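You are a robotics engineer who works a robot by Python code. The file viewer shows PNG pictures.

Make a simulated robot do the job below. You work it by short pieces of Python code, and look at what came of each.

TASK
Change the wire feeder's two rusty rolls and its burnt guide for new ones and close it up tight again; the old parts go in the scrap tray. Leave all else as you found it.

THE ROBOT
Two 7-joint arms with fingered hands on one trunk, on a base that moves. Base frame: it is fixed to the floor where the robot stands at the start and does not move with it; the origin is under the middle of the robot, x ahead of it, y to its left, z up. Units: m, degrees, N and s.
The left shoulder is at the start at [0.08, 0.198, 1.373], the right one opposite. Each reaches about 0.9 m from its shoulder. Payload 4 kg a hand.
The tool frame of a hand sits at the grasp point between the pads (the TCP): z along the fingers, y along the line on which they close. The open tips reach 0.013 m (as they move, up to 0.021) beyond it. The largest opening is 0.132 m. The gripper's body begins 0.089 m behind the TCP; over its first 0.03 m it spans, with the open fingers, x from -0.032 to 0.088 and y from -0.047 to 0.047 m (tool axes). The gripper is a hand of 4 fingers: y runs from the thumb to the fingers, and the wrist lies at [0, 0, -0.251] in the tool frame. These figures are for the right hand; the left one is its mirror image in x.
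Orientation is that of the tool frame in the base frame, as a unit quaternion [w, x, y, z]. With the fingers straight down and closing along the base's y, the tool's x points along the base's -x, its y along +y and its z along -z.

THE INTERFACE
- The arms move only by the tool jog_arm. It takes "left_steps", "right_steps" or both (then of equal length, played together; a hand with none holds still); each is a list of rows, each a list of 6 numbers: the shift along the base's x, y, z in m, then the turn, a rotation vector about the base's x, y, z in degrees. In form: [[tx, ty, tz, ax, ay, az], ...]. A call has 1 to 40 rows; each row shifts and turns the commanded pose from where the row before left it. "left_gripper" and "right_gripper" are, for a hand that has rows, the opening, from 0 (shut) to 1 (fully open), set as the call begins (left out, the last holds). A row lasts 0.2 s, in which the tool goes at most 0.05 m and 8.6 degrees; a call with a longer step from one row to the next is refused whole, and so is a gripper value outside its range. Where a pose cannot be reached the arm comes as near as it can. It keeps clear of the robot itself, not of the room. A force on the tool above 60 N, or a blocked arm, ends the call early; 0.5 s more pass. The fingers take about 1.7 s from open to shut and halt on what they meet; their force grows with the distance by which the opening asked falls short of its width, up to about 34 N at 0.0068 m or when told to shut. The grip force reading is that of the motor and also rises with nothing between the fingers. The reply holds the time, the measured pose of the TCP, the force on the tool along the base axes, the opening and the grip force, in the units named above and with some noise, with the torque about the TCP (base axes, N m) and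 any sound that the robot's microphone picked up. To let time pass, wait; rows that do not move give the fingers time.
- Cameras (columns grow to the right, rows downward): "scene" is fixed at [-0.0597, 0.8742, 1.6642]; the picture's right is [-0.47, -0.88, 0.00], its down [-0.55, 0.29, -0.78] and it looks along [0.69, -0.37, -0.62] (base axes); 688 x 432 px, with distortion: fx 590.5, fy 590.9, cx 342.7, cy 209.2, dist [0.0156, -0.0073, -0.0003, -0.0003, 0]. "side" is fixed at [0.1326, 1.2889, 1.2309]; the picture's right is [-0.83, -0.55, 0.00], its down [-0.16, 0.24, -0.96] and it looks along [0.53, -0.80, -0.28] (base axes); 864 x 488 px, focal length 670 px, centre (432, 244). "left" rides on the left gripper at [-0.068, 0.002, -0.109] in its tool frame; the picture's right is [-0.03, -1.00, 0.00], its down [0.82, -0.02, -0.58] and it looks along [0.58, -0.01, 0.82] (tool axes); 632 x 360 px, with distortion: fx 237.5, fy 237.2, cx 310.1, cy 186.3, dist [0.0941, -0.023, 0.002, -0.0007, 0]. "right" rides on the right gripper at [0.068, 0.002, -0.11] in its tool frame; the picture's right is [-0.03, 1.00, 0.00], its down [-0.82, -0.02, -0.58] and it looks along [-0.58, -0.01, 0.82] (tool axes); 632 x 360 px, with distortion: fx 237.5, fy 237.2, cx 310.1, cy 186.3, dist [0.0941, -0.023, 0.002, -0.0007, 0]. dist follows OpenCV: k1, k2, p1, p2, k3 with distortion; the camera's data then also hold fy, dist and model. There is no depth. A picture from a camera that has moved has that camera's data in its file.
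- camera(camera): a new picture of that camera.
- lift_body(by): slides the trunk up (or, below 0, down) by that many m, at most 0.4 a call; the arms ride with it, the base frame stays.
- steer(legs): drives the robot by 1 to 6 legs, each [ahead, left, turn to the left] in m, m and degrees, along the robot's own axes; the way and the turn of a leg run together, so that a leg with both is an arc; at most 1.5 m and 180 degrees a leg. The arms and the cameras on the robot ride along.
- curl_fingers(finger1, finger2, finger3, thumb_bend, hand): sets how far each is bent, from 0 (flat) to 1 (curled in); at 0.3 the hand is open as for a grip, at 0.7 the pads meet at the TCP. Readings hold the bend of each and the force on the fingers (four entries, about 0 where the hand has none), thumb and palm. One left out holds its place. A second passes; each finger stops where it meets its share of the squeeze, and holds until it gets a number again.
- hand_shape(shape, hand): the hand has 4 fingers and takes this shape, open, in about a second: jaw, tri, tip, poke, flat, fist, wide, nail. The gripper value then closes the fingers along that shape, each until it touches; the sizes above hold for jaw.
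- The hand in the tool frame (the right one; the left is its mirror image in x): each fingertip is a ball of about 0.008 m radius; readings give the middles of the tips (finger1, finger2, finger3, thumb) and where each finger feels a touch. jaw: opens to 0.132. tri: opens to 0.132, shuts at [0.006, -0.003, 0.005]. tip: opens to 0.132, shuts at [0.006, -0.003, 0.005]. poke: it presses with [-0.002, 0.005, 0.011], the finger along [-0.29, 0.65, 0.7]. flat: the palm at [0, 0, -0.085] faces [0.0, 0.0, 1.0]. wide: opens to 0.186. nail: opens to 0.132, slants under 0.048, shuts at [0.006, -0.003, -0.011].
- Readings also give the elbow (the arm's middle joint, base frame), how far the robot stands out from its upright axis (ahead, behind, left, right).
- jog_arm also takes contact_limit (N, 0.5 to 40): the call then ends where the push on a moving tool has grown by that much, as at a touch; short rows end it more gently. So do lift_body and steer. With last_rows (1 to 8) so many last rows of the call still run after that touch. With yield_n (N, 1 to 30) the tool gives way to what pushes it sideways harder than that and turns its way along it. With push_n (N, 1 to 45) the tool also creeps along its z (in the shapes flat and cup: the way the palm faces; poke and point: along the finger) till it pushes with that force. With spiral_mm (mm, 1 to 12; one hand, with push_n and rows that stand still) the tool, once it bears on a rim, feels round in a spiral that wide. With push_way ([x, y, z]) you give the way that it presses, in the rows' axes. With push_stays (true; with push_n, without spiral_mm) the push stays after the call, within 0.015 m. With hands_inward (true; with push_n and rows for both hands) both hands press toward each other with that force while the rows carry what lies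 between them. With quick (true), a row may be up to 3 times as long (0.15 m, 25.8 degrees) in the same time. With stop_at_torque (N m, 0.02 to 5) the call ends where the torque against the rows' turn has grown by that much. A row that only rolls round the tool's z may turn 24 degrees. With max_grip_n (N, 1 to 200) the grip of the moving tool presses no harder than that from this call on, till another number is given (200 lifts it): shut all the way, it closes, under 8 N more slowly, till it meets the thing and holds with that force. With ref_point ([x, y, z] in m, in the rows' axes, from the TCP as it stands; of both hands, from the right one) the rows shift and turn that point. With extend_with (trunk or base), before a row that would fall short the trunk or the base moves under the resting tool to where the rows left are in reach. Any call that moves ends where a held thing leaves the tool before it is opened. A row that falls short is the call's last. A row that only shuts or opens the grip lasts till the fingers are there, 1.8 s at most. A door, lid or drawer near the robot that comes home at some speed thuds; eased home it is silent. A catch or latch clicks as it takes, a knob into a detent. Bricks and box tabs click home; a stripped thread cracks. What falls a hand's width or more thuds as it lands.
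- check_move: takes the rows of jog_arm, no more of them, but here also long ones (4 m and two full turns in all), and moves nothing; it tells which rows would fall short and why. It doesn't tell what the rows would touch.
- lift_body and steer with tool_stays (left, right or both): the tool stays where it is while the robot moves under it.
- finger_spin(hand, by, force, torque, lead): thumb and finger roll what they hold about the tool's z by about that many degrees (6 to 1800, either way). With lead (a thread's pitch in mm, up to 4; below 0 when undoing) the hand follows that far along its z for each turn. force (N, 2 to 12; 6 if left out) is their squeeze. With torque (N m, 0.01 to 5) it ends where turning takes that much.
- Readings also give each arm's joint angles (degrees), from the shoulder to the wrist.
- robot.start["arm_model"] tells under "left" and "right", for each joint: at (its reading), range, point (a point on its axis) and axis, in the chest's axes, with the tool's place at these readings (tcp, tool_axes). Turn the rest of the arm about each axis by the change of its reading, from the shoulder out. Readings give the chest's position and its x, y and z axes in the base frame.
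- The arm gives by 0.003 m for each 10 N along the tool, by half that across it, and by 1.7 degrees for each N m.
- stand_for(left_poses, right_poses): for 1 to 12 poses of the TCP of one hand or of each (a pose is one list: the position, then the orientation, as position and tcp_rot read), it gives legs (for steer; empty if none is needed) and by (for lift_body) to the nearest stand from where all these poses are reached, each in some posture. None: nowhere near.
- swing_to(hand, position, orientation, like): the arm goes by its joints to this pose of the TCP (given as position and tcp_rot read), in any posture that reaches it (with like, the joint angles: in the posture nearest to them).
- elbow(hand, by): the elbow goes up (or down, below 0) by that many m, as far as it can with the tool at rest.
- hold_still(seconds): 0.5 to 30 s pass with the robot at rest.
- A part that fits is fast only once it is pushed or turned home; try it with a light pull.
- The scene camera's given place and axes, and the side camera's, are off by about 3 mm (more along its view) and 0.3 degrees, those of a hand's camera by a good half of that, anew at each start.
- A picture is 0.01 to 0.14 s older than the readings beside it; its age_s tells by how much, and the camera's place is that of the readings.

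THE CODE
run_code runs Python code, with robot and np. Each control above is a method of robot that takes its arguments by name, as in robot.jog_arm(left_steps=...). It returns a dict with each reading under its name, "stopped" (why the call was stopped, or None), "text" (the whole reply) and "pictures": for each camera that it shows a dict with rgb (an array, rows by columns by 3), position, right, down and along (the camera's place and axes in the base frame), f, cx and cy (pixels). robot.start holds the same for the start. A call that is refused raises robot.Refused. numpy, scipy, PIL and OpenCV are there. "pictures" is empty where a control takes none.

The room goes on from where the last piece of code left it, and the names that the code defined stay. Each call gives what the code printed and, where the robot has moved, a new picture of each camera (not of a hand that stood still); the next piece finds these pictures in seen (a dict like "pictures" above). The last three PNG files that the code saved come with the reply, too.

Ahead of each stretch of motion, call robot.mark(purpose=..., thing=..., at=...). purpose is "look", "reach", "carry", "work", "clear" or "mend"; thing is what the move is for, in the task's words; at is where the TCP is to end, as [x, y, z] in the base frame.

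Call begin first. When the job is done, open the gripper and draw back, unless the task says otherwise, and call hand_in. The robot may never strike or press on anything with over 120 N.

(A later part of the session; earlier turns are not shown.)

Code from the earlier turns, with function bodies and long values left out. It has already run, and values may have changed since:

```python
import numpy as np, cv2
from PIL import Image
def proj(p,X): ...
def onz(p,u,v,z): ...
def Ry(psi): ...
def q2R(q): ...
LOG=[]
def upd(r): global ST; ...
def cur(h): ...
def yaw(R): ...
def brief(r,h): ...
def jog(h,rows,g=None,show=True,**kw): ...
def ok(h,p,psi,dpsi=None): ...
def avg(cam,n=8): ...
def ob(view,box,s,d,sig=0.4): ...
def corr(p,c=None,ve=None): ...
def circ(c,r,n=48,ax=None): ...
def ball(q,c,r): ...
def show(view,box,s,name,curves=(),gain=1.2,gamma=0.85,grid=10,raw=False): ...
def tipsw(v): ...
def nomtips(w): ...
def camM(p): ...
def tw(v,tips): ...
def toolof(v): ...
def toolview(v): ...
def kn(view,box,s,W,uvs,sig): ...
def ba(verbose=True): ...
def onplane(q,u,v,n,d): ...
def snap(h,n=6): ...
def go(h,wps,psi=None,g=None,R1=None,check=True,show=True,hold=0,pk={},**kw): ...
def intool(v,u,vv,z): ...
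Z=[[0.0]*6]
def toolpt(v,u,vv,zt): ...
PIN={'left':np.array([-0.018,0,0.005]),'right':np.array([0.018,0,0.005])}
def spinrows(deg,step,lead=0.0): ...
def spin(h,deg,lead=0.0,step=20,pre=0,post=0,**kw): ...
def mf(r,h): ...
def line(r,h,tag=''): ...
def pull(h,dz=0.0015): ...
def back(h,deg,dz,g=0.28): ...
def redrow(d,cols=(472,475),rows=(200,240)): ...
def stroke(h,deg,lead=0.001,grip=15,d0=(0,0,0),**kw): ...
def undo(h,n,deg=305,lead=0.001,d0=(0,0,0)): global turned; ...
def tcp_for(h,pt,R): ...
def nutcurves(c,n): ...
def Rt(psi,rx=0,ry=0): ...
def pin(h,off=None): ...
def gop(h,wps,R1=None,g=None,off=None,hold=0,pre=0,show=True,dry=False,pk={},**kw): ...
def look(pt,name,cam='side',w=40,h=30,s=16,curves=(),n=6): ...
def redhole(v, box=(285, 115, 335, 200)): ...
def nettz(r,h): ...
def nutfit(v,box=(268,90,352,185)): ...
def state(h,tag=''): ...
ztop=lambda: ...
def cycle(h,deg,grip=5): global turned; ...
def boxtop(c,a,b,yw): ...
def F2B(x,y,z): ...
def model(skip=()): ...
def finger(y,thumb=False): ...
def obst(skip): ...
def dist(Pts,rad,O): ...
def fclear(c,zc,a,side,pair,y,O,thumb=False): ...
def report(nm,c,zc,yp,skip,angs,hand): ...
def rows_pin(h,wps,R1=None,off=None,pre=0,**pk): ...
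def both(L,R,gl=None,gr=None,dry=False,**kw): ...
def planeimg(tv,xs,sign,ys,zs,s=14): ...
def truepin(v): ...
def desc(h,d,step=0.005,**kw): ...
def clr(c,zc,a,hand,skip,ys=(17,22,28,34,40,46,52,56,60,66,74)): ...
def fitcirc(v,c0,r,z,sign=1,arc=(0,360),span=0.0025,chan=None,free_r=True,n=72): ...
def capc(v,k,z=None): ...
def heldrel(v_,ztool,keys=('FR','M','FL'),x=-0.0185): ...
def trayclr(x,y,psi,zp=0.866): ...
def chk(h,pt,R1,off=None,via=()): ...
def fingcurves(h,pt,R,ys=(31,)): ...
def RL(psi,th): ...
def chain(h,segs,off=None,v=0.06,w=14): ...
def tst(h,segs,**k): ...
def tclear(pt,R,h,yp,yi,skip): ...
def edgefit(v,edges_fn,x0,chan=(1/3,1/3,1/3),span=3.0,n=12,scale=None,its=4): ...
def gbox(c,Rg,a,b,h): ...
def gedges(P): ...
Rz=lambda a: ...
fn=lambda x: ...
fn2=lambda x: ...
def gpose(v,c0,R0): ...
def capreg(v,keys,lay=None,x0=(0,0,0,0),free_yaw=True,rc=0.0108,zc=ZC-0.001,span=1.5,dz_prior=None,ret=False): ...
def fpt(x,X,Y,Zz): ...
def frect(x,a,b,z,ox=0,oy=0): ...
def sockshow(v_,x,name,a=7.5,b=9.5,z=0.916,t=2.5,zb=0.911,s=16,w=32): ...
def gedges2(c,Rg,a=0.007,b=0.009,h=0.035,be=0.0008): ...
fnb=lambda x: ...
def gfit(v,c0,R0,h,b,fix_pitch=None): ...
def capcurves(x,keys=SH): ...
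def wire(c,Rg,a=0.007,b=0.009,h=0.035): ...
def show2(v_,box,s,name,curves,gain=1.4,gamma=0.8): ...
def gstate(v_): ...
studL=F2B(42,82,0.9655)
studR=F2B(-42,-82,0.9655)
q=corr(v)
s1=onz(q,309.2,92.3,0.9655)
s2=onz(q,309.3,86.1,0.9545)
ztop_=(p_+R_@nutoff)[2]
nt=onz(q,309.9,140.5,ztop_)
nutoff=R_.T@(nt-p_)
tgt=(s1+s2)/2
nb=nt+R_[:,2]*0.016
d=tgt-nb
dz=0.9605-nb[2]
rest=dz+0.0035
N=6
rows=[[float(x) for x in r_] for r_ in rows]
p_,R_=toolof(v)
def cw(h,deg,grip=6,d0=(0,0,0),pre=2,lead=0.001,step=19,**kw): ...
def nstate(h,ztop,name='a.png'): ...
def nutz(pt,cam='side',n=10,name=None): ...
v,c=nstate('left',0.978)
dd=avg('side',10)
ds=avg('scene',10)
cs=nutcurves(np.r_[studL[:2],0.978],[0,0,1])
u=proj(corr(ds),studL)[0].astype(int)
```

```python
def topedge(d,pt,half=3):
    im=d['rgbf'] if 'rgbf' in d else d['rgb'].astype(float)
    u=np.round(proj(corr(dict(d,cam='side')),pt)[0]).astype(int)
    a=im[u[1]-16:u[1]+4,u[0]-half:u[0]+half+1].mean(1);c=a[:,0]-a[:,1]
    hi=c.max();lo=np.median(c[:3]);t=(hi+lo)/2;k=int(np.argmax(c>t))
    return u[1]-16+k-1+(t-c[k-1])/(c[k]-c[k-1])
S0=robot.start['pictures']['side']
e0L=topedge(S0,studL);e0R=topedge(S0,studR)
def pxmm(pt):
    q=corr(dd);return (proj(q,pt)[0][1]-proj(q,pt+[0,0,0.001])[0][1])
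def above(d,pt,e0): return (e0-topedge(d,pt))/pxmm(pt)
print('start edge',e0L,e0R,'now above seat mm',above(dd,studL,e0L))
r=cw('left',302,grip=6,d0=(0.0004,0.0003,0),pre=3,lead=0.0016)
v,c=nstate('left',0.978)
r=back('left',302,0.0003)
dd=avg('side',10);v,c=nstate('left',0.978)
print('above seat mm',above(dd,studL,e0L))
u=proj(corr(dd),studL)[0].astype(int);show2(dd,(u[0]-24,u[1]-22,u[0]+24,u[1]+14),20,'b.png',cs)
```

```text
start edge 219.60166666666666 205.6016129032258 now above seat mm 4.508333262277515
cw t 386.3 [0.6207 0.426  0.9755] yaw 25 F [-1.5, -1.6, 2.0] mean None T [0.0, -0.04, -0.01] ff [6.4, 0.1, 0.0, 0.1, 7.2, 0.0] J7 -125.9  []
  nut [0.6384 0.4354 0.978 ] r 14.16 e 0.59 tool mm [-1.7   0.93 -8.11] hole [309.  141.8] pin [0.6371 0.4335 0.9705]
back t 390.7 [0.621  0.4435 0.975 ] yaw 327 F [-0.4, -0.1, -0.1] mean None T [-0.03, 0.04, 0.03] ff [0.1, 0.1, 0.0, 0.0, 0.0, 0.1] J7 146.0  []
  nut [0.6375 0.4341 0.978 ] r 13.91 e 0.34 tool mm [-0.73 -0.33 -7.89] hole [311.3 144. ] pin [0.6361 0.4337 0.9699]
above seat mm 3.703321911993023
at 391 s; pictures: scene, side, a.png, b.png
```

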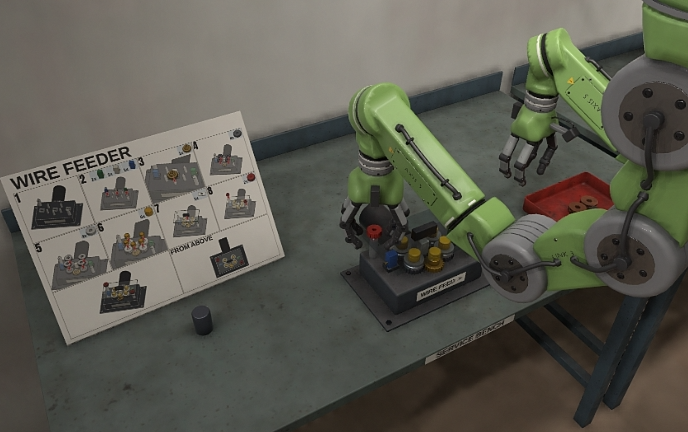

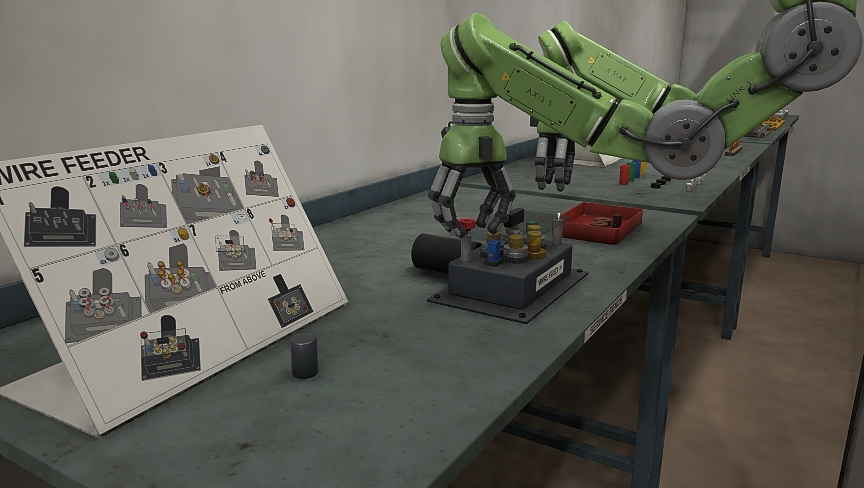

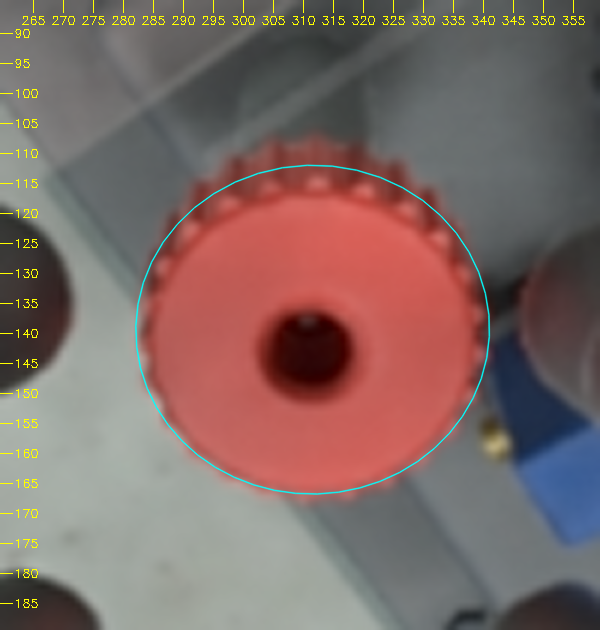

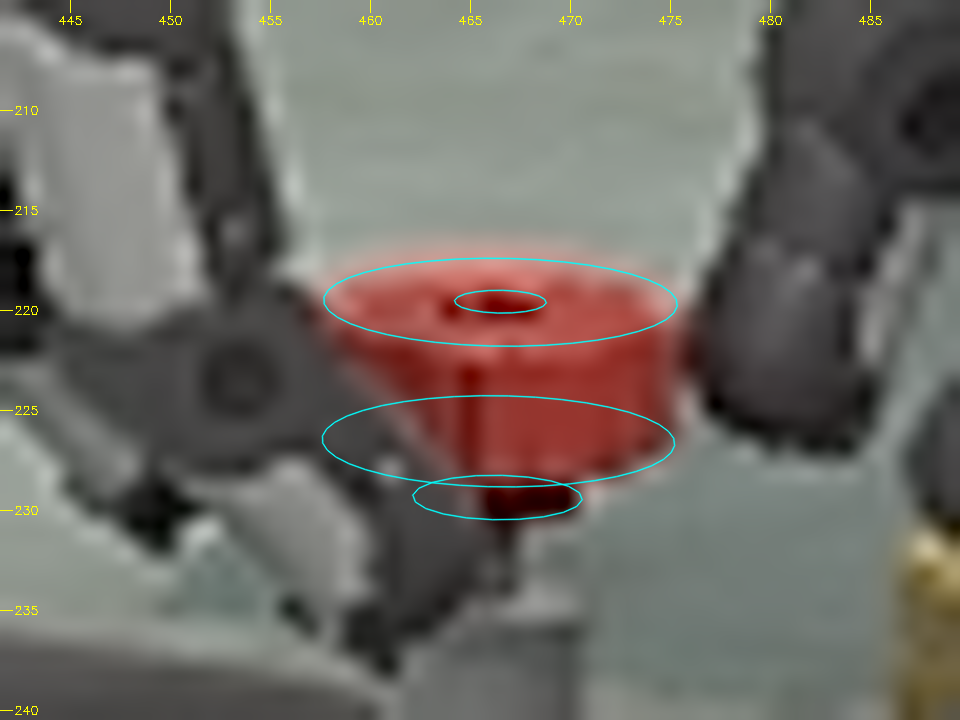

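```python
def centre(h,ztop,depth=0.0052):
    """shift that puts the pinch on the nut's axis, from the hole in the hand camera"""
    v=snap(h,6);uv,_=redhole(v);X=onz(corr(v),uv[0]-0.5,uv[1]-0.5,ztop);tp=truepin(v)
    R_=toolof(v)[1];d=X-tp-R_[:,1]*0.0005;d[2]=ztop-depth-tp[2];return d,v
ab=above(dd,studL,e0L);ZS=0.9742
for k in range(3):
    d,v=centre('left',ZS+ab*1e-3);print('corr mm',(d*1e3).round(2))
    d0=np.clip(d*np.array([0.6,0.6,0.7]),-0.0015,0.0015)
    r=cw('left',302,grip=6,d0=d0,pre=3,lead=0.001)
    if r['stopped']: break
    r=back('left',302,0.0)
    dd=avg('side',10);ab2=above(dd,studL,e0L);print('above seat mm',ab2)
    ok=ab-ab2>0.4;ab=ab2
    if not ok: break
u=proj(corr(dd),studL)[0].astype(int);show2(dd,(u[0]-24,u[1]-22,u[0]+24,u[1]+14),20,'b.png',nutcurves(np.r_[studL[:2],ZS],[0,0,1]))
```

```text
corr mm [-0.5  -0.22  2.59]
cw t 395.4 [0.6202 0.4271 0.9741] yaw 25 F [-0.1, -1.0, 1.6] mean None T [0.0, -0.01, 0.03] ff [5.6, 0.0, 0.0, 0.0, 5.9, 0.0] J7 -127.1  []
back t 400.0 [0.6216 0.4443 0.9729] yaw 327 F [-0.3, -0.4, -0.7] mean None T [0.03, -0.01, -0.01] ff [0.0, 0.0, 0.1, 0.0, 0.0, 0.0] J7 146.1  []
above seat mm 2.596761674244225
corr mm [-0.57 -0.38  2.98]
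cw t 404.6 [0.6195 0.4265 0.9739] yaw 25 F [0.9, 0.1, 0.8] mean None T [-0.04, -0.02, 0.03] ff [7.1, 0.1, 0.1, 0.0, 7.3, 0.0] J7 -126.5  []
back t 409.1 [0.6219 0.4434 0.9743] yaw 327 F [-0.9, 0.1, 0.3] mean None T [0.01, 0.01, -0.02] ff [0.0, 0.1, 0.1, 0.1, 0.0, 0.1] J7 146.2  []
above seat mm 1.6764993539596478
corr mm [-0.48  0.33  1.06]
cw t 414.6 [0.6194 0.4274 0.973 ] yaw 25 F [-0.3, -1.4, 1.2] mean None T [0.0, -0.01, -0.02] ff [6.0, 0.0, 0.0, 0.0, 7.7, 0.1] J7 -127.1  []
back t 419.3 [0.6202 0.443  0.972 ] yaw 327 F [0.5, -0.5, -0.5] mean None T [0.02, 0.04, -0.01] ff [0.0, 0.0, 0.0, 0.0, 0.0, 0.0] J7 145.8  []
above seat mm 0.7417050131914573
at 419 s; pictures: scene, side, b.png
```

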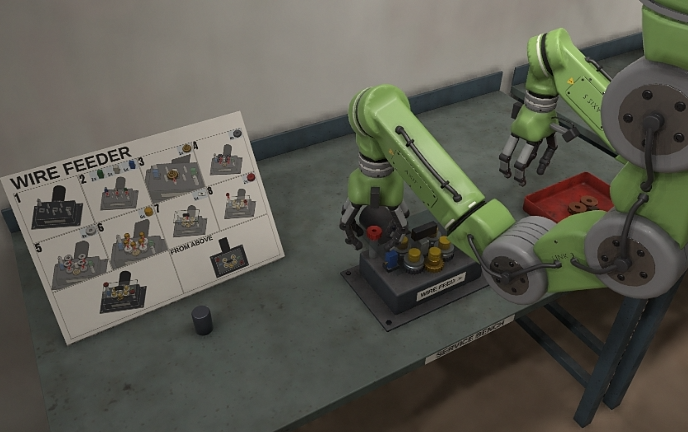

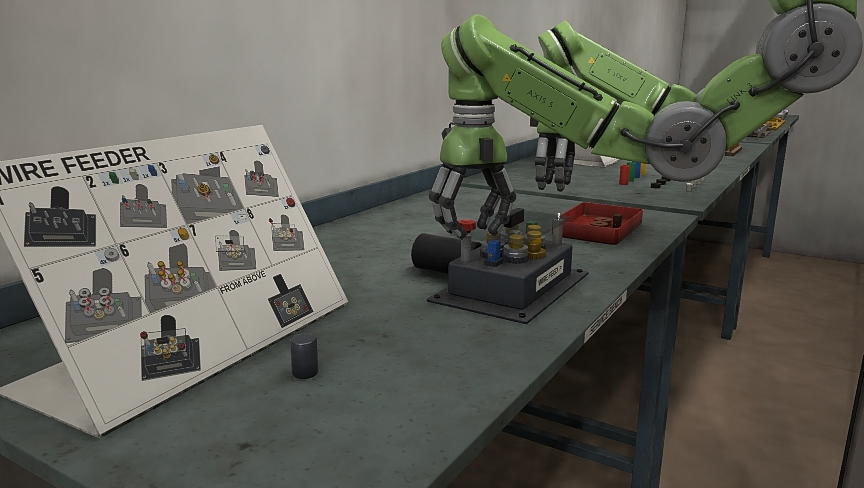

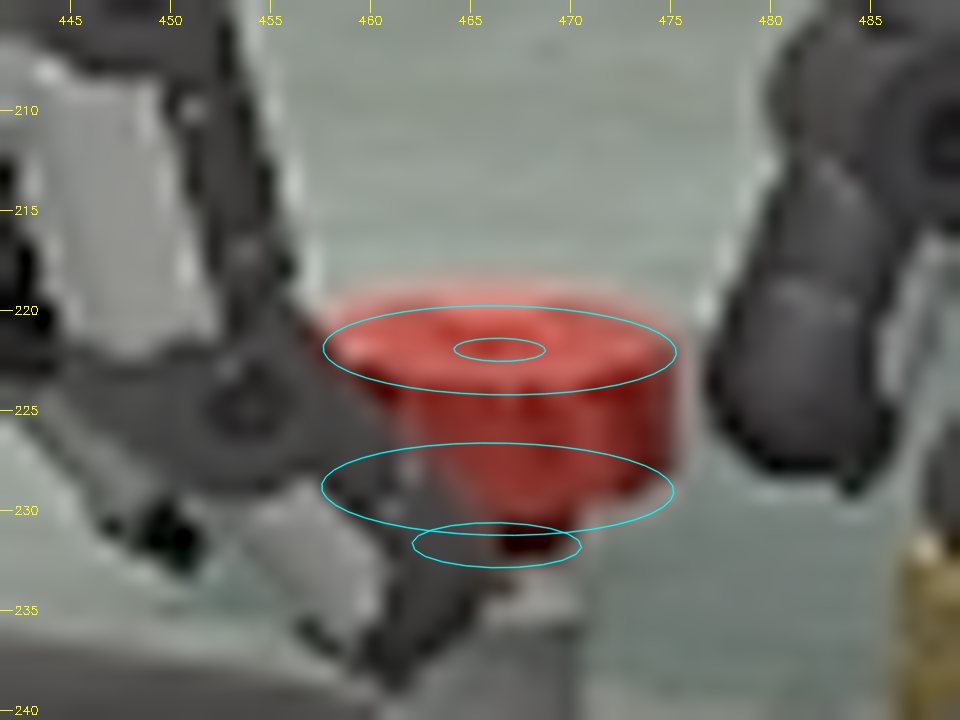

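```python
d,v=centre('left',ZS+ab*1e-3,0.0048);print('corr mm',(d*1e3).round(2))
d0=np.clip(d*np.array([0.7,0.7,0.9]),-0.002,0.002)
r=cw('left',302,grip=15,d0=d0,pre=3,lead=0.0008,step=13,stop_at_torque=0.1)
print(r['text'][-500:]);print('net Tz',nettz(r,'left'))
dd=avg('side',10);print('above',above(dd,studL,e0L))
v,c=nstate('left',ZS)
```

```text
corr mm [ 0.13 -0.59  2.11]
cw t 425.3 [0.6191 0.4264 0.9744] yaw 25 F [-2.4, -0.6, 0.1] mean None T [-0.05, 0.08, 0.03] ff [14.4, 0.0, 0.0, 0.1, 14.2, 0.0] J7 -126.7  []
0.0057], [-0.0178, 0.0293, 0.0054], [-0.0178, -0.03, 0.0043], [0.018, -0.0305, 0.0045]]
right_joint angles: [-16.6, 3.2, 36.0, 79.1, 104.6, 164.9, 19.9]
right_elbow: [0.3788, -0.0224, 1.1148]
left joints allow a turn about the tool's z of: [50.0, -320.0]
trunk travel left (down, up): [-0.804, 0.036]
robot x, y, heading: [0.1589, 0.1393, -0.1]
stands out: [0.554, 0.275, 0.351, 0.281]
chest position: [0.1628, 0.14, 1.3904]
chest axes: [[1.0, 0.0, -0.002], [0.0, 1.0, -0.0006], [0.002, 0.0006, 1.0]]
net Tz 0.02160995055345901
above -0.8460776429215503
  nut [0.6379 0.4352 0.9742] r 14.38 e 0.60 tool mm [-1.2   0.58 -4.8 ] hole [309.6 139.8] pin [0.6354 0.434  0.9692]
at 425 s; pictures: scene, left, side, a.png
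```

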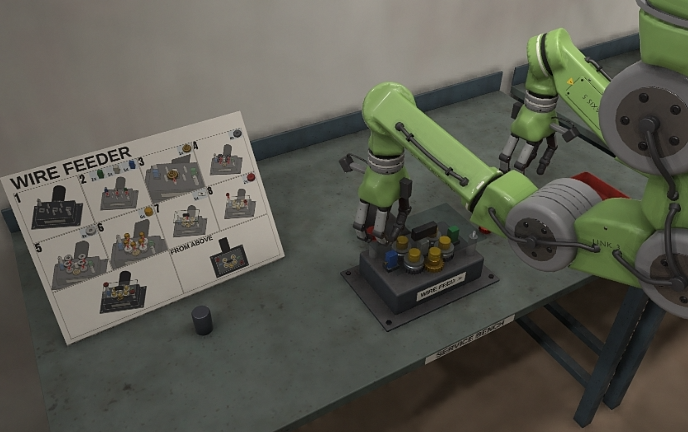

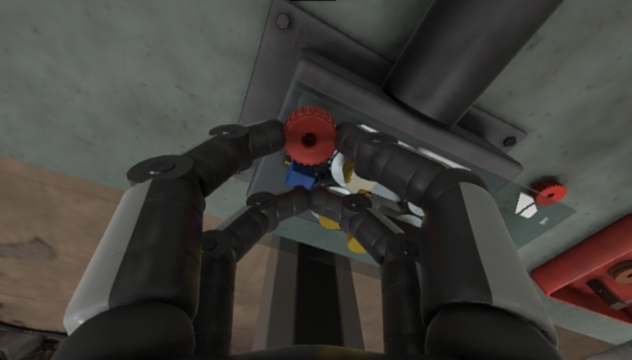

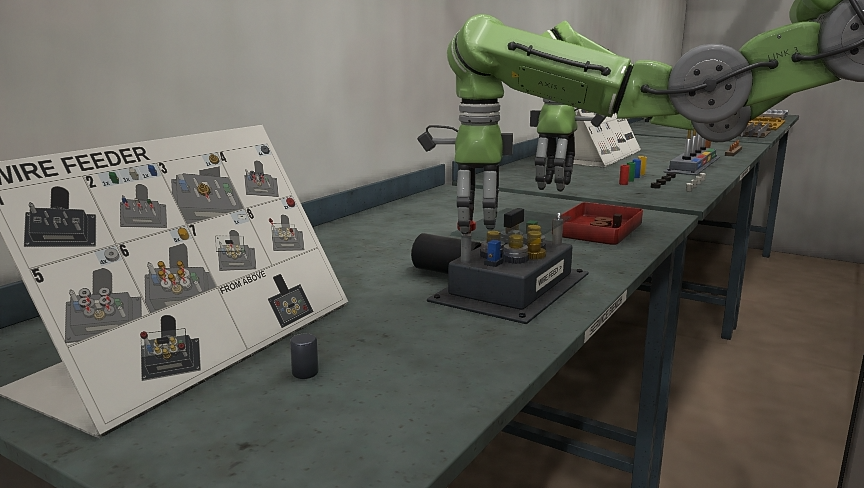

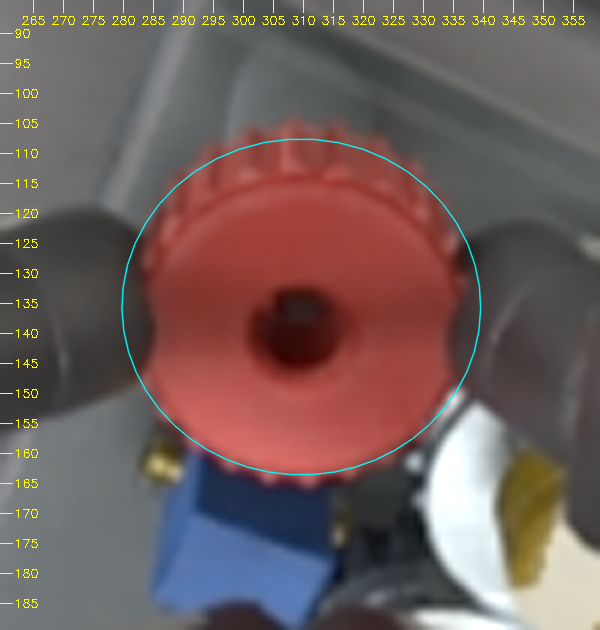

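```python
r=spin('left',-42,lead=0.0005,step=6,stop_at_torque=0.1,show=False);line(r,'left','cw');print('net Tz',nettz(r,'left'))
print([l for l in r['text'].split('\n') if 'allow' in l or 'stopped' in l])
v,c=nstate('left',ZS)
```

```text
cw t 427.7 [0.6174 0.4395 0.9737] yaw 343 F [-0.7, -0.7, 0.1] mean None T [0.05, 0.0, 0.01] ff [11.6, 0.0, 0.0, 0.1, 12.7, 0.0] J7 -168.6  []
net Tz 0.025757169754375725
["left joints allow a turn about the tool's z of: [0.0, -360.0]"]
  nut [0.6376 0.4339 0.9742] r 14.36 e 0.50 tool mm [-1.18  0.54 -4.66] hole [309.8 139.8] pin [0.6346 0.4341 0.9686]
at 428 s; pictures: scene, left, side, a.png
```

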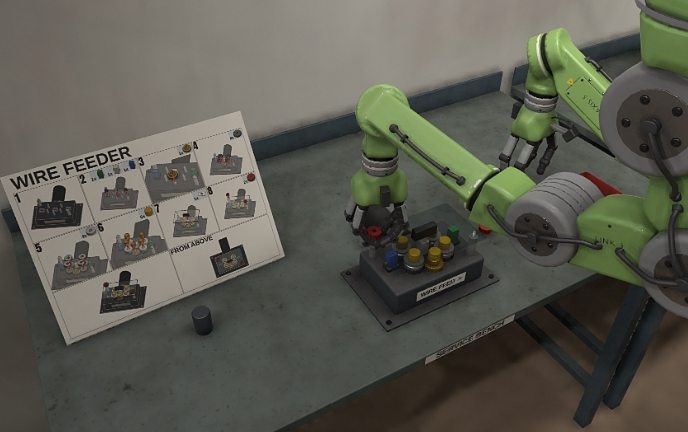

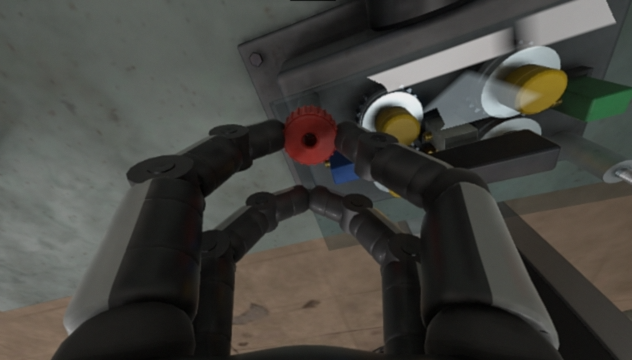

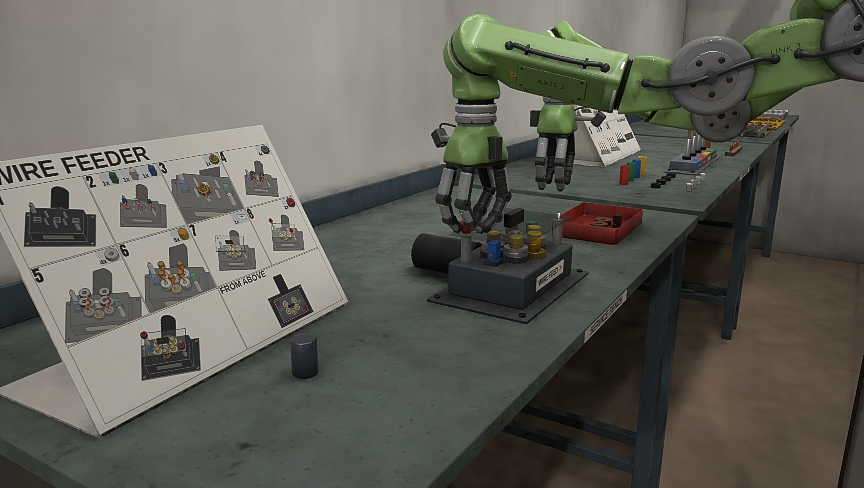

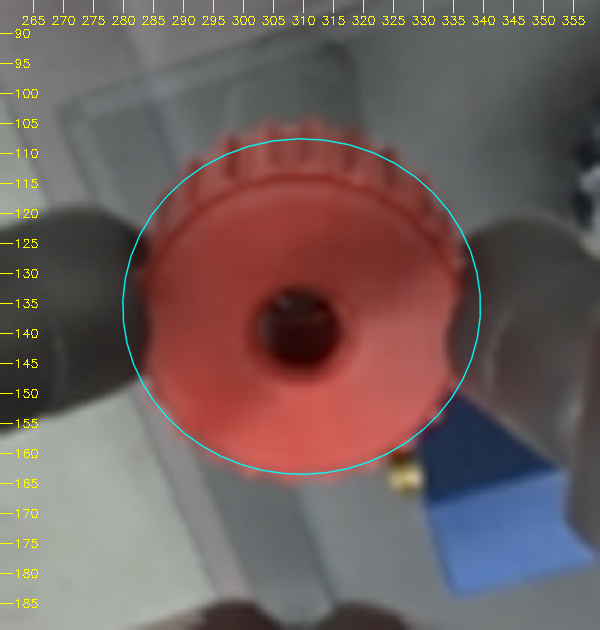

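```python
r=back('left',240,0.0)
dd=avg('side',10);print('above',above(dd,studL,e0L))
u=proj(corr(dd),studL)[0].astype(int);show2(dd,(u[0]-24,u[1]-22,u[0]+24,u[1]+14),20,'b.png',nutcurves(np.r_[studL[:2],ZS],[0,0,1]))
d,v=centre('left',ZS,0.0055);print('corr mm',(d*1e3).round(2))
d0=np.clip(d*np.array([0.7,0.7,0.9]),-0.002,0.002)
r=cw('left',220,grip=18,d0=d0,pre=4,lead=0.0006,step=9,stop_at_torque=0.1)
print('net Tz',nettz(r,'left'))
v,c=nstate('left',ZS)
```

```text
back t 432.2 [0.6505 0.4465 0.9727] yaw 223 F [-0.1, 0.3, 0.8] mean None T [0.01, 0.04, 0.0] ff [0.0, 0.0, 0.1, 0.0, 0.0, 0.1] J7 54.6  []
above 0.1280068571701153
corr mm [-0.9   0.09  0.12]
cw t 435.8 [0.6536 0.4384 0.9727] yaw 189 F [0.8, 0.9, 0.2] mean None T [0.0, 0.03, 0.08] ff [17.5, 0.1, 0.0, 0.0, 18.7, 0.1] J7 25.8 stopped in row 9 (left hand): the torque grew by the amount asked; the commanded pose is now the measured one []
net Tz 0.0936721856932264
  nut [0.6344 0.4346 0.9742] r 14.25 e 0.51 tool mm [-0.66  1.25 -4.55] hole [308.9 140.6] pin [0.6358 0.4355 0.9677]
at 436 s; pictures: scene, left, side, b.png, a.png
```

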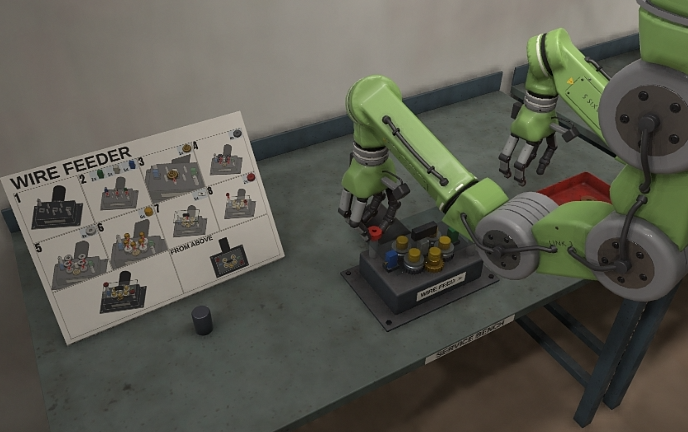

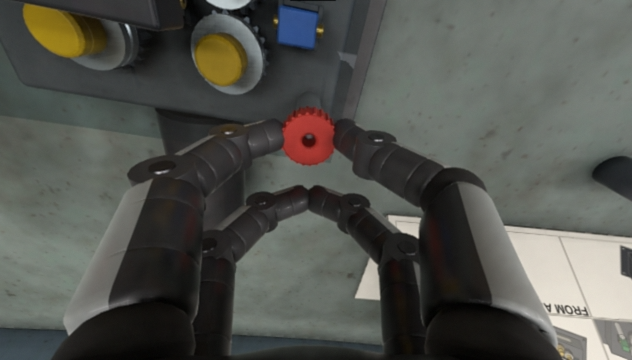

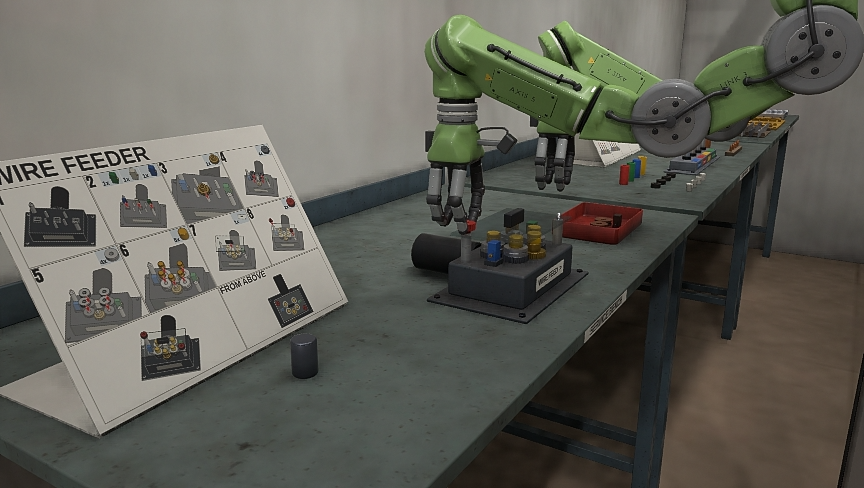

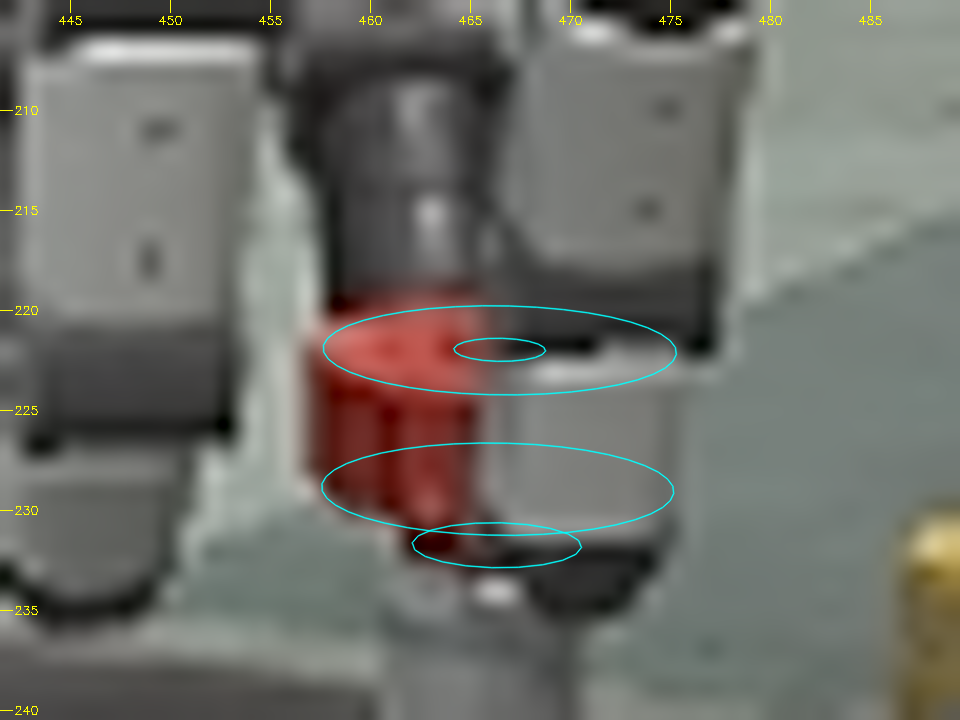

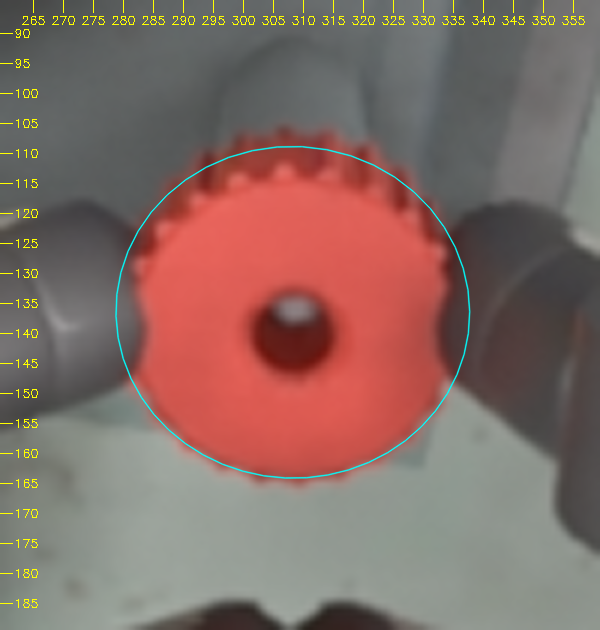

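```python
from scipy.ndimage import map_coordinates
def knurl(v,ztop,N=None):
    uv,_=redhole(v);q=corr(v);X=onz(q,uv[0]-0.5,uv[1]-0.5,ztop);R_=toolof(v)[1]
    sgn=-1 if v['cam']=='left' else 1
    a0=np.arctan2(sgn*R_[1,0],sgn*R_[0,0]);a=a0+np.radians(np.linspace(-55,55,221))
    g=v['rgbf'].sum(2);pr=0
    for rr in (0.0132,0.0136):
        P_=X+rr*np.stack([np.cos(a),np.sin(a),0*a],1);u=proj(q,P_);pr=pr+map_coordinates(g,[u[:,1],u[:,0]],order=3)
    pr=pr-np.polyval(np.polyfit(a-a0,pr,3),a-a0);w=np.hanning(len(a))
    out={n:np.sum(pr*w*np.exp(1j*n*a)) for n in range(18,32)};n=N or max(out,key=lambda k:abs(out[k]))
    return n,round((np.degrees(np.angle(out[n]))/n)%(360/n),1),round(abs(out[n])/w.sum(),1),round(yaw(R_)%360,1)
print(knurl(v,ZS),knurl(v,ZS,24))
r=spin('left',-6,step=3,post=2,stop_at_torque=0.1,show=False);line(r,'left','snug');print('net Tz',nettz(r,'left'))
v,c=nstate('left',ZS);print(knurl(v,ZS,24))
```

```text
(23, np.float64(5.3), np.float64(44.6), np.float64(189.3)) (24, np.float64(13.0), np.float64(40.5), np.float64(189.3))
snug t 437.5 [0.6541 0.4353 0.9738] yaw 184 F [1.4, -0.3, -0.1] mean [0.55, 0.7, -0.11] T [0.01, 0.0, 0.17] ff [17.8, 0.0, 0.0, 0.0, 18.3, 0.0] J7 20.8  []
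net Tz 0.18198077966684184
  nut [0.6331 0.4331 0.9742] r 14.18 e 0.50 tool mm [-1.51  1.14 -5.37] hole [309.1 139.7] pin [0.6361 0.4342 0.9688]
(24, np.float64(10.4), np.float64(33.1), np.float64(183.5))
at 438 s; pictures: scene, left, side, a.png
```

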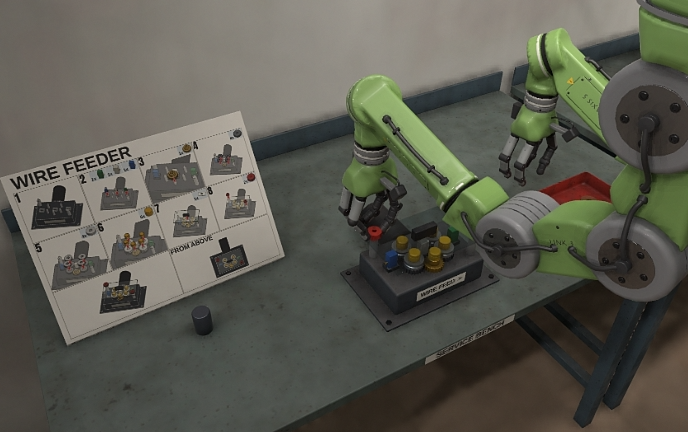

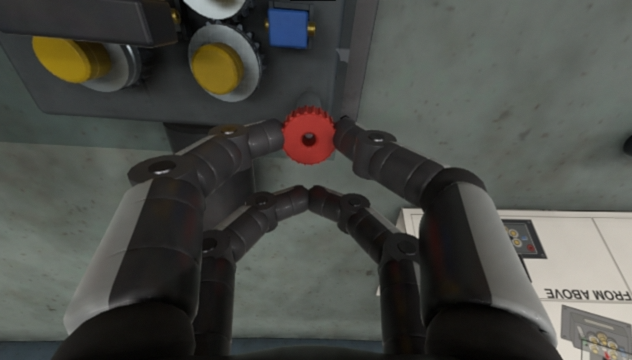

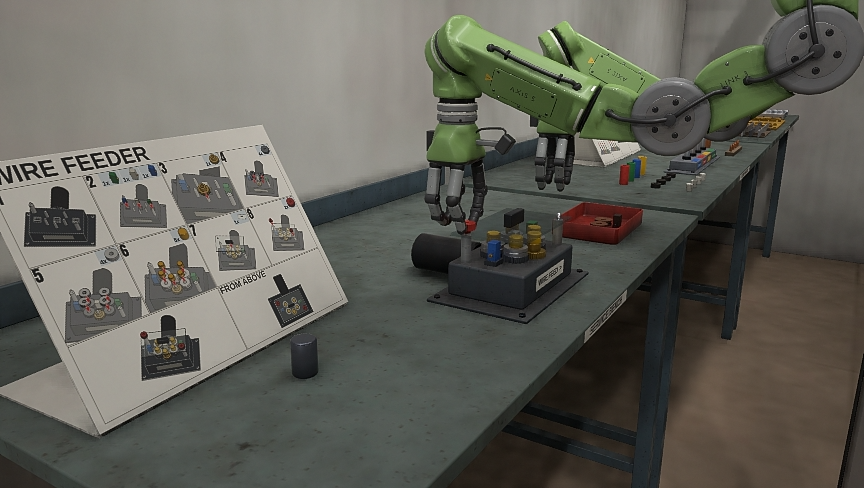

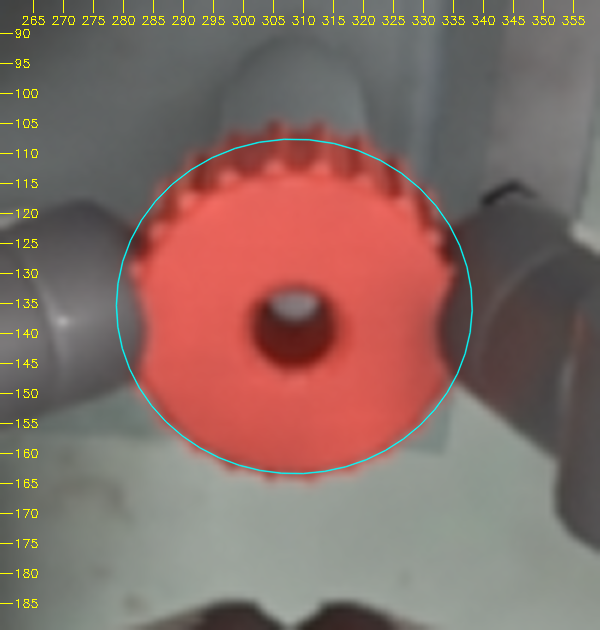

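```python
am=robot.start['arm_model']['right']
print(am if len(str(am))<1500 else str(am)[:1500])
for r in LOG[::-1]:
    ks=[k for k in r if 'right joints allow' in k]
    if ks: print(r['time'],r[ks[0]],'psi',round(yaw(q2R(r['right_tcp_rot']))%360),r['right_position'],r['right_joint angles'])
```

```text
{'at': [-1.79, -62.68, 95.04, 85.19, 107.71, 161.84, 19.5], 'range': [[-107.0, 107.0], [-66.0, 124.0], [-26.0, 95.0], [2.0, 147.0], [-164.0, 164.0], [-164.0, 164.0], [-172.0, 172.0]], 'point': [[0.0789, -0.1974, 0.1003], [0.079, -0.1974, 0.0002], [-0.0701, -0.2021, -0.077], [0.0503, -0.1983, -0.1995], [0.1534, -0.1951, -0.1862], [0.3372, -0.1894, -0.0901], [0.3373, -0.1894, -0.1601]], 'axis': [[0.0007, -0.0001, -1.0], [0.0312, -0.9995, 0.0001], [0.0312, -0.9995, 0.0001], [0.0312, -0.9995, 0.0001], [0.8859, 0.0277, 0.4631], [0.8167, 0.289, -0.4995], [0.0009, -0.0002, -1.0]], 'slides': [False, False, False, False, False, False, False], 'tcp': [0.3375, -0.1894, -0.3414], 'tool_axes': [[-1.0, 0.0, -0.0009], [0.0, 1.0, -0.0002], [0.0009, -0.0002, -1.0]]}
323.2 [150.0, -220.0] psi 11 [0.6539, 0.064, 0.9756] [-16.6, 2.9, 35.9, 78.6, 108.2, 161.1, 23.5]
318.8 [90.0, -260.0] psi 11 [0.6326, 0.3192, 0.937] [-45.9, 29.3, 7.2, 71.6, 130.9, 126.4, 78.9]
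317.3 [90.0, -260.0] psi 11 [0.632, 0.3202, 0.9371] [-45.8, 29.5, 7.1, 71.3, 131.0, 126.2, 79.0]
314.5 [100.0, -250.0] psi 11 [0.6335, 0.3217, 0.9655] [-46.0, 29.5, 10.0, 72.5, 126.5, 133.0, 74.4]
309.0 [100.0, -240.0] psi 347 [0.8351, -0.1958, 0.8675] [13.1, 52.2, -7.8, 37.3, 154.7, 87.3, 64.0]
307.9 [100.0, -240.0] psi 347 [0.835, -0.1955, 0.8675] [13.1, 52.4, -7.9, 37.0, 154.8, 87.1, 64.1]
307.4 [100.0, -240.0] psi 347 [0.8362, -0.1949, 0.8689] [13.1, 52.2, -7.7, 37.4, 154.6, 87.5, 64.0]
305.4 [110.0, -230.0] psi 347 [0.8376, -0.1972, 0.8911] [13.2, 50.1, -5.2, 42.1, 152.0, 94.2, 61.2]
302.0 [50.0, -290.0] psi 273 [0.609, -0.1281, 0.8727] [11.2, 2.9, 7.0, 97.0, 128.9, 136.4, 114.0]
300.8 [50.0, -290.0] psi 273 [0.6089, -0.1283, 0.8722] [11.2, 2.9, 7.0, 97.0, 129.0, 136.3, 114.0]
299.4 [70.0, -300.0] psi 273 [0.6083, -0.1278, 0.9112] [10.8, 1.0, 13.7, 98.5, 118.3, 149.7, 104.0]
294.9 [100.0, -250.0] psi 11 [0.6349, 0.3204, 0.9662] [-43.8, 35.8, 8.1, 63.0, 129.1, 135.8, 71.4]
293.1 [90.0, -250.0] psi 11 [0.6336, 0.3212, 0.936] [-43.8, 36.8, 4.3, 61.2, 134.4, 127.9, 76.7]
292.0 [90.0, -250.0] psi 11 [0.6336, 0.3211, 0.9355] [-43.8, 36.8, 4.2, 61.1, 134.4, 127.8, 76.8]
289.7 [100.0, -260.0] psi 11 [0.6344, 0.3196, 0.977] [-43.9, 35.5, 9.4, 63.6, 126.8, 139.0, 69.2]
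270.6 [140.0, -220.0] psi 11 [0.6183, 0.088, 0.9928] [-21.0, -8.1, 51.4, 74.9, 105.4, 164.3, 25.1]
265.0 [100.0, -250.0] psi 27 [0.5911, 0.3912, 0.9377] [-52.0, 42.1, 4.3, 52.0, 137.8, 121.7, 72.7]
262.7 [100.0, -250.0] psi 27 [0.5939, 0.3896, 0.965] [-51.7, 40.9, 8.0, 54.2, 133.6, 129.2, 67.9]
256.2 [130.0, -220.0] psi 27 [0.577, 0.1105, 0.867] [-26.5, -6.1, 25.5, 85.1, 131.4, 132.4, 40.4]
254.7 [140.0, -220.0] psi 27 [0.576, 0.1113, 0.8957] [-26.3, -8.2, 30.6, 86.7, 126.6, 139.6, 35.3]
251.0 [140.0, -210.0] psi 12 [0.6221, -0.0698, 0.8713] [2.0, -7.4, 29.5, 81.5, 133.0, 129.9, 29.3]
246.7 [100.0, -250.0] psi 28 [0.5931, 0.3899, 0.9651] [-51.7, 39.8, 11.9, 50.3, 134.6, 127.6, 68.6]
245.3 [100.0, -250.0] psi 28 [0.5922, 0.3897, 0.9422] [-51.8, 40.5, 9.0, 49.3, 137.7, 122.4, 71.7]
243.1 [100.0, -250.0] psi 28 [0.5906, 0.3945, 0.9345] [-52.1, 41.8, 7.2, 47.8, 139.4, 119.6, 73.7]
240.1 [110.0, -250.0] psi 28 [0.5907, 0.3935, 0.987] [-52.2, 39.7, 14.7, 50.5, 131.3, 132.7, 65.7]
221.8 [140.0, -220.0] psi 1 [0.5825, -0.0731, 0.8909] [2.5, -19.7, 40.8, 84.3, 130.9, 133.0, 37.5]
220.0 [150.0, -210.0] psi 1 [0.5773, -0.0556, 0.9504] [-0.3, -25.4, 54.4, 83.8, 119.9, 147.7, 29.3]
216.0 [80.0, -270.0] psi 1 [0.6137, 0.3492, 0.9615] [-47.5, 33.2, 17.0, 53.8, 132.6, 130.8, 89.0]
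213.9 [80.0, -270.0] psi 1 [0.613, 0.3515, 0.9452] [-47.6, 34.3, 14.4, 52.8, 135.2, 126.7, 91.7]
213.6 [80.0, -270.0] psi 1 [0.6129, 0.3516, 0.9451] [-47.6, 34.3, 14.4, 52.8, 135.2, 126.7, 91.7]
210.2 [90.0, -270.0] psi 1 [0.6134, 0.3509, 0.9932] [-47.5, 32.9, 21.6, 53.5, 127.8, 137.7, 84.3]
at 438 s; pictures: none, as the robot has not moved
```

```python
nR=np.array([0.6444,0.1495,0.8635])
pL=pin('left');pR=pin('right');print(pL,pR)
restL=np.array([0.60,0.62,1.03])
Lrows=rows_pin('left',[[pL[0],pL[1]+0.002,1.005],restL],Ry(184),pre=3,v=0.03,w=8,rr=0.025)
R1=Ry(110)
Rrows=rows_pin('right',[[0.644,0.135,0.93],nR],R1,v=0.03,w=8.3,rr=0.03,turn=(0,0.8))
print(len(Lrows),len(Rrows))
Rh=Ry(222);hovR=studR-Rh[:,0]*0.016;hovR[2]=0.985
segs=[([[0.644,0.135,0.93],nR],R1,99),([[0.644,0.15,0.92],[0.60,0.20,0.99],hovR],Rh,112),([np.r_[studR[:2],0.973]],Rh,0),([np.r_[studR[:2],0.968]],Ry(-80),-302)]
rows,e=chain('right',segs,v=0.12,w=24);print(e)
Lr=rows_pin('left',[restL],Ry(184),v=0.12)
n=len(rows)
print(robot.check_move(left_steps=Lr+Z*(n-len(Lr)),right_steps=rows)['text'])
```

```text
[0.6361 0.4342 0.9688] [0.6356 0.0626 0.972 ]
13 18
[7, 15, 16, 31]
every row is in reach
left fingertips at the last pose, as now bent (base frame): [[0.6, 0.601, 1.03], [0.635, 0.616, 1.034], [0.635, 0.627, 1.035], [0.597, 0.637, 1.03]]
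right fingertips at the last pose, as now bent (base frame): [[0.584, 0.272, 0.967], [0.59, 0.236, 0.967], [0.531, 0.226, 0.967], [0.525, 0.261, 0.967]]
at 438 s; pictures: scene, side
```

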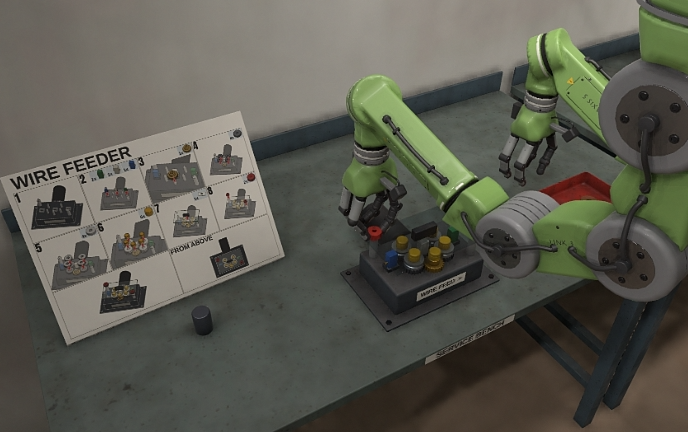

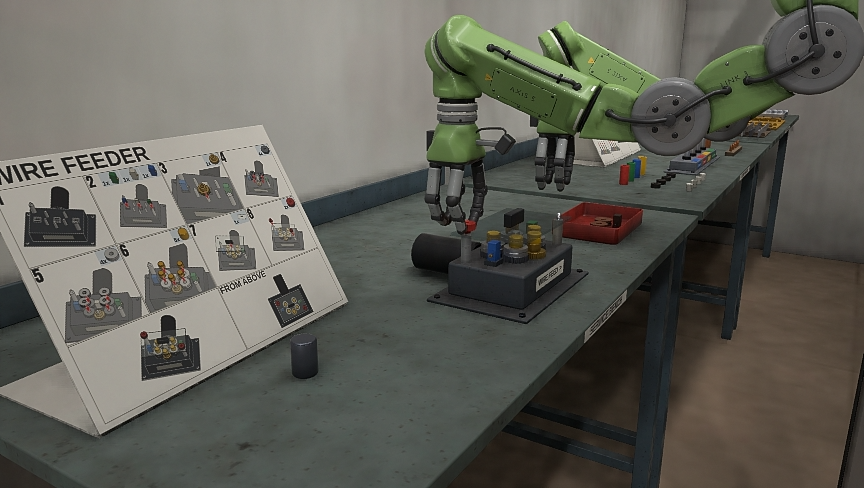

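```python
vR=snap('right',8);pt=np.array([0.6444,0.1495,0.867])
u=proj(corr(vR),pt)[0].astype(int);print(u)
Image.fromarray(vR['rgb']).resize((1264,720),Image.LANCZOS).save('b.png')
show2(vR,(max(0,u[0]-30),max(0,u[1]-24),u[0]+30,u[1]+24),16,'a.png',nutcurves(pt,[0,0,1]))
```

```text
[402 116]
at 438 s; pictures: b.png, a.png
```

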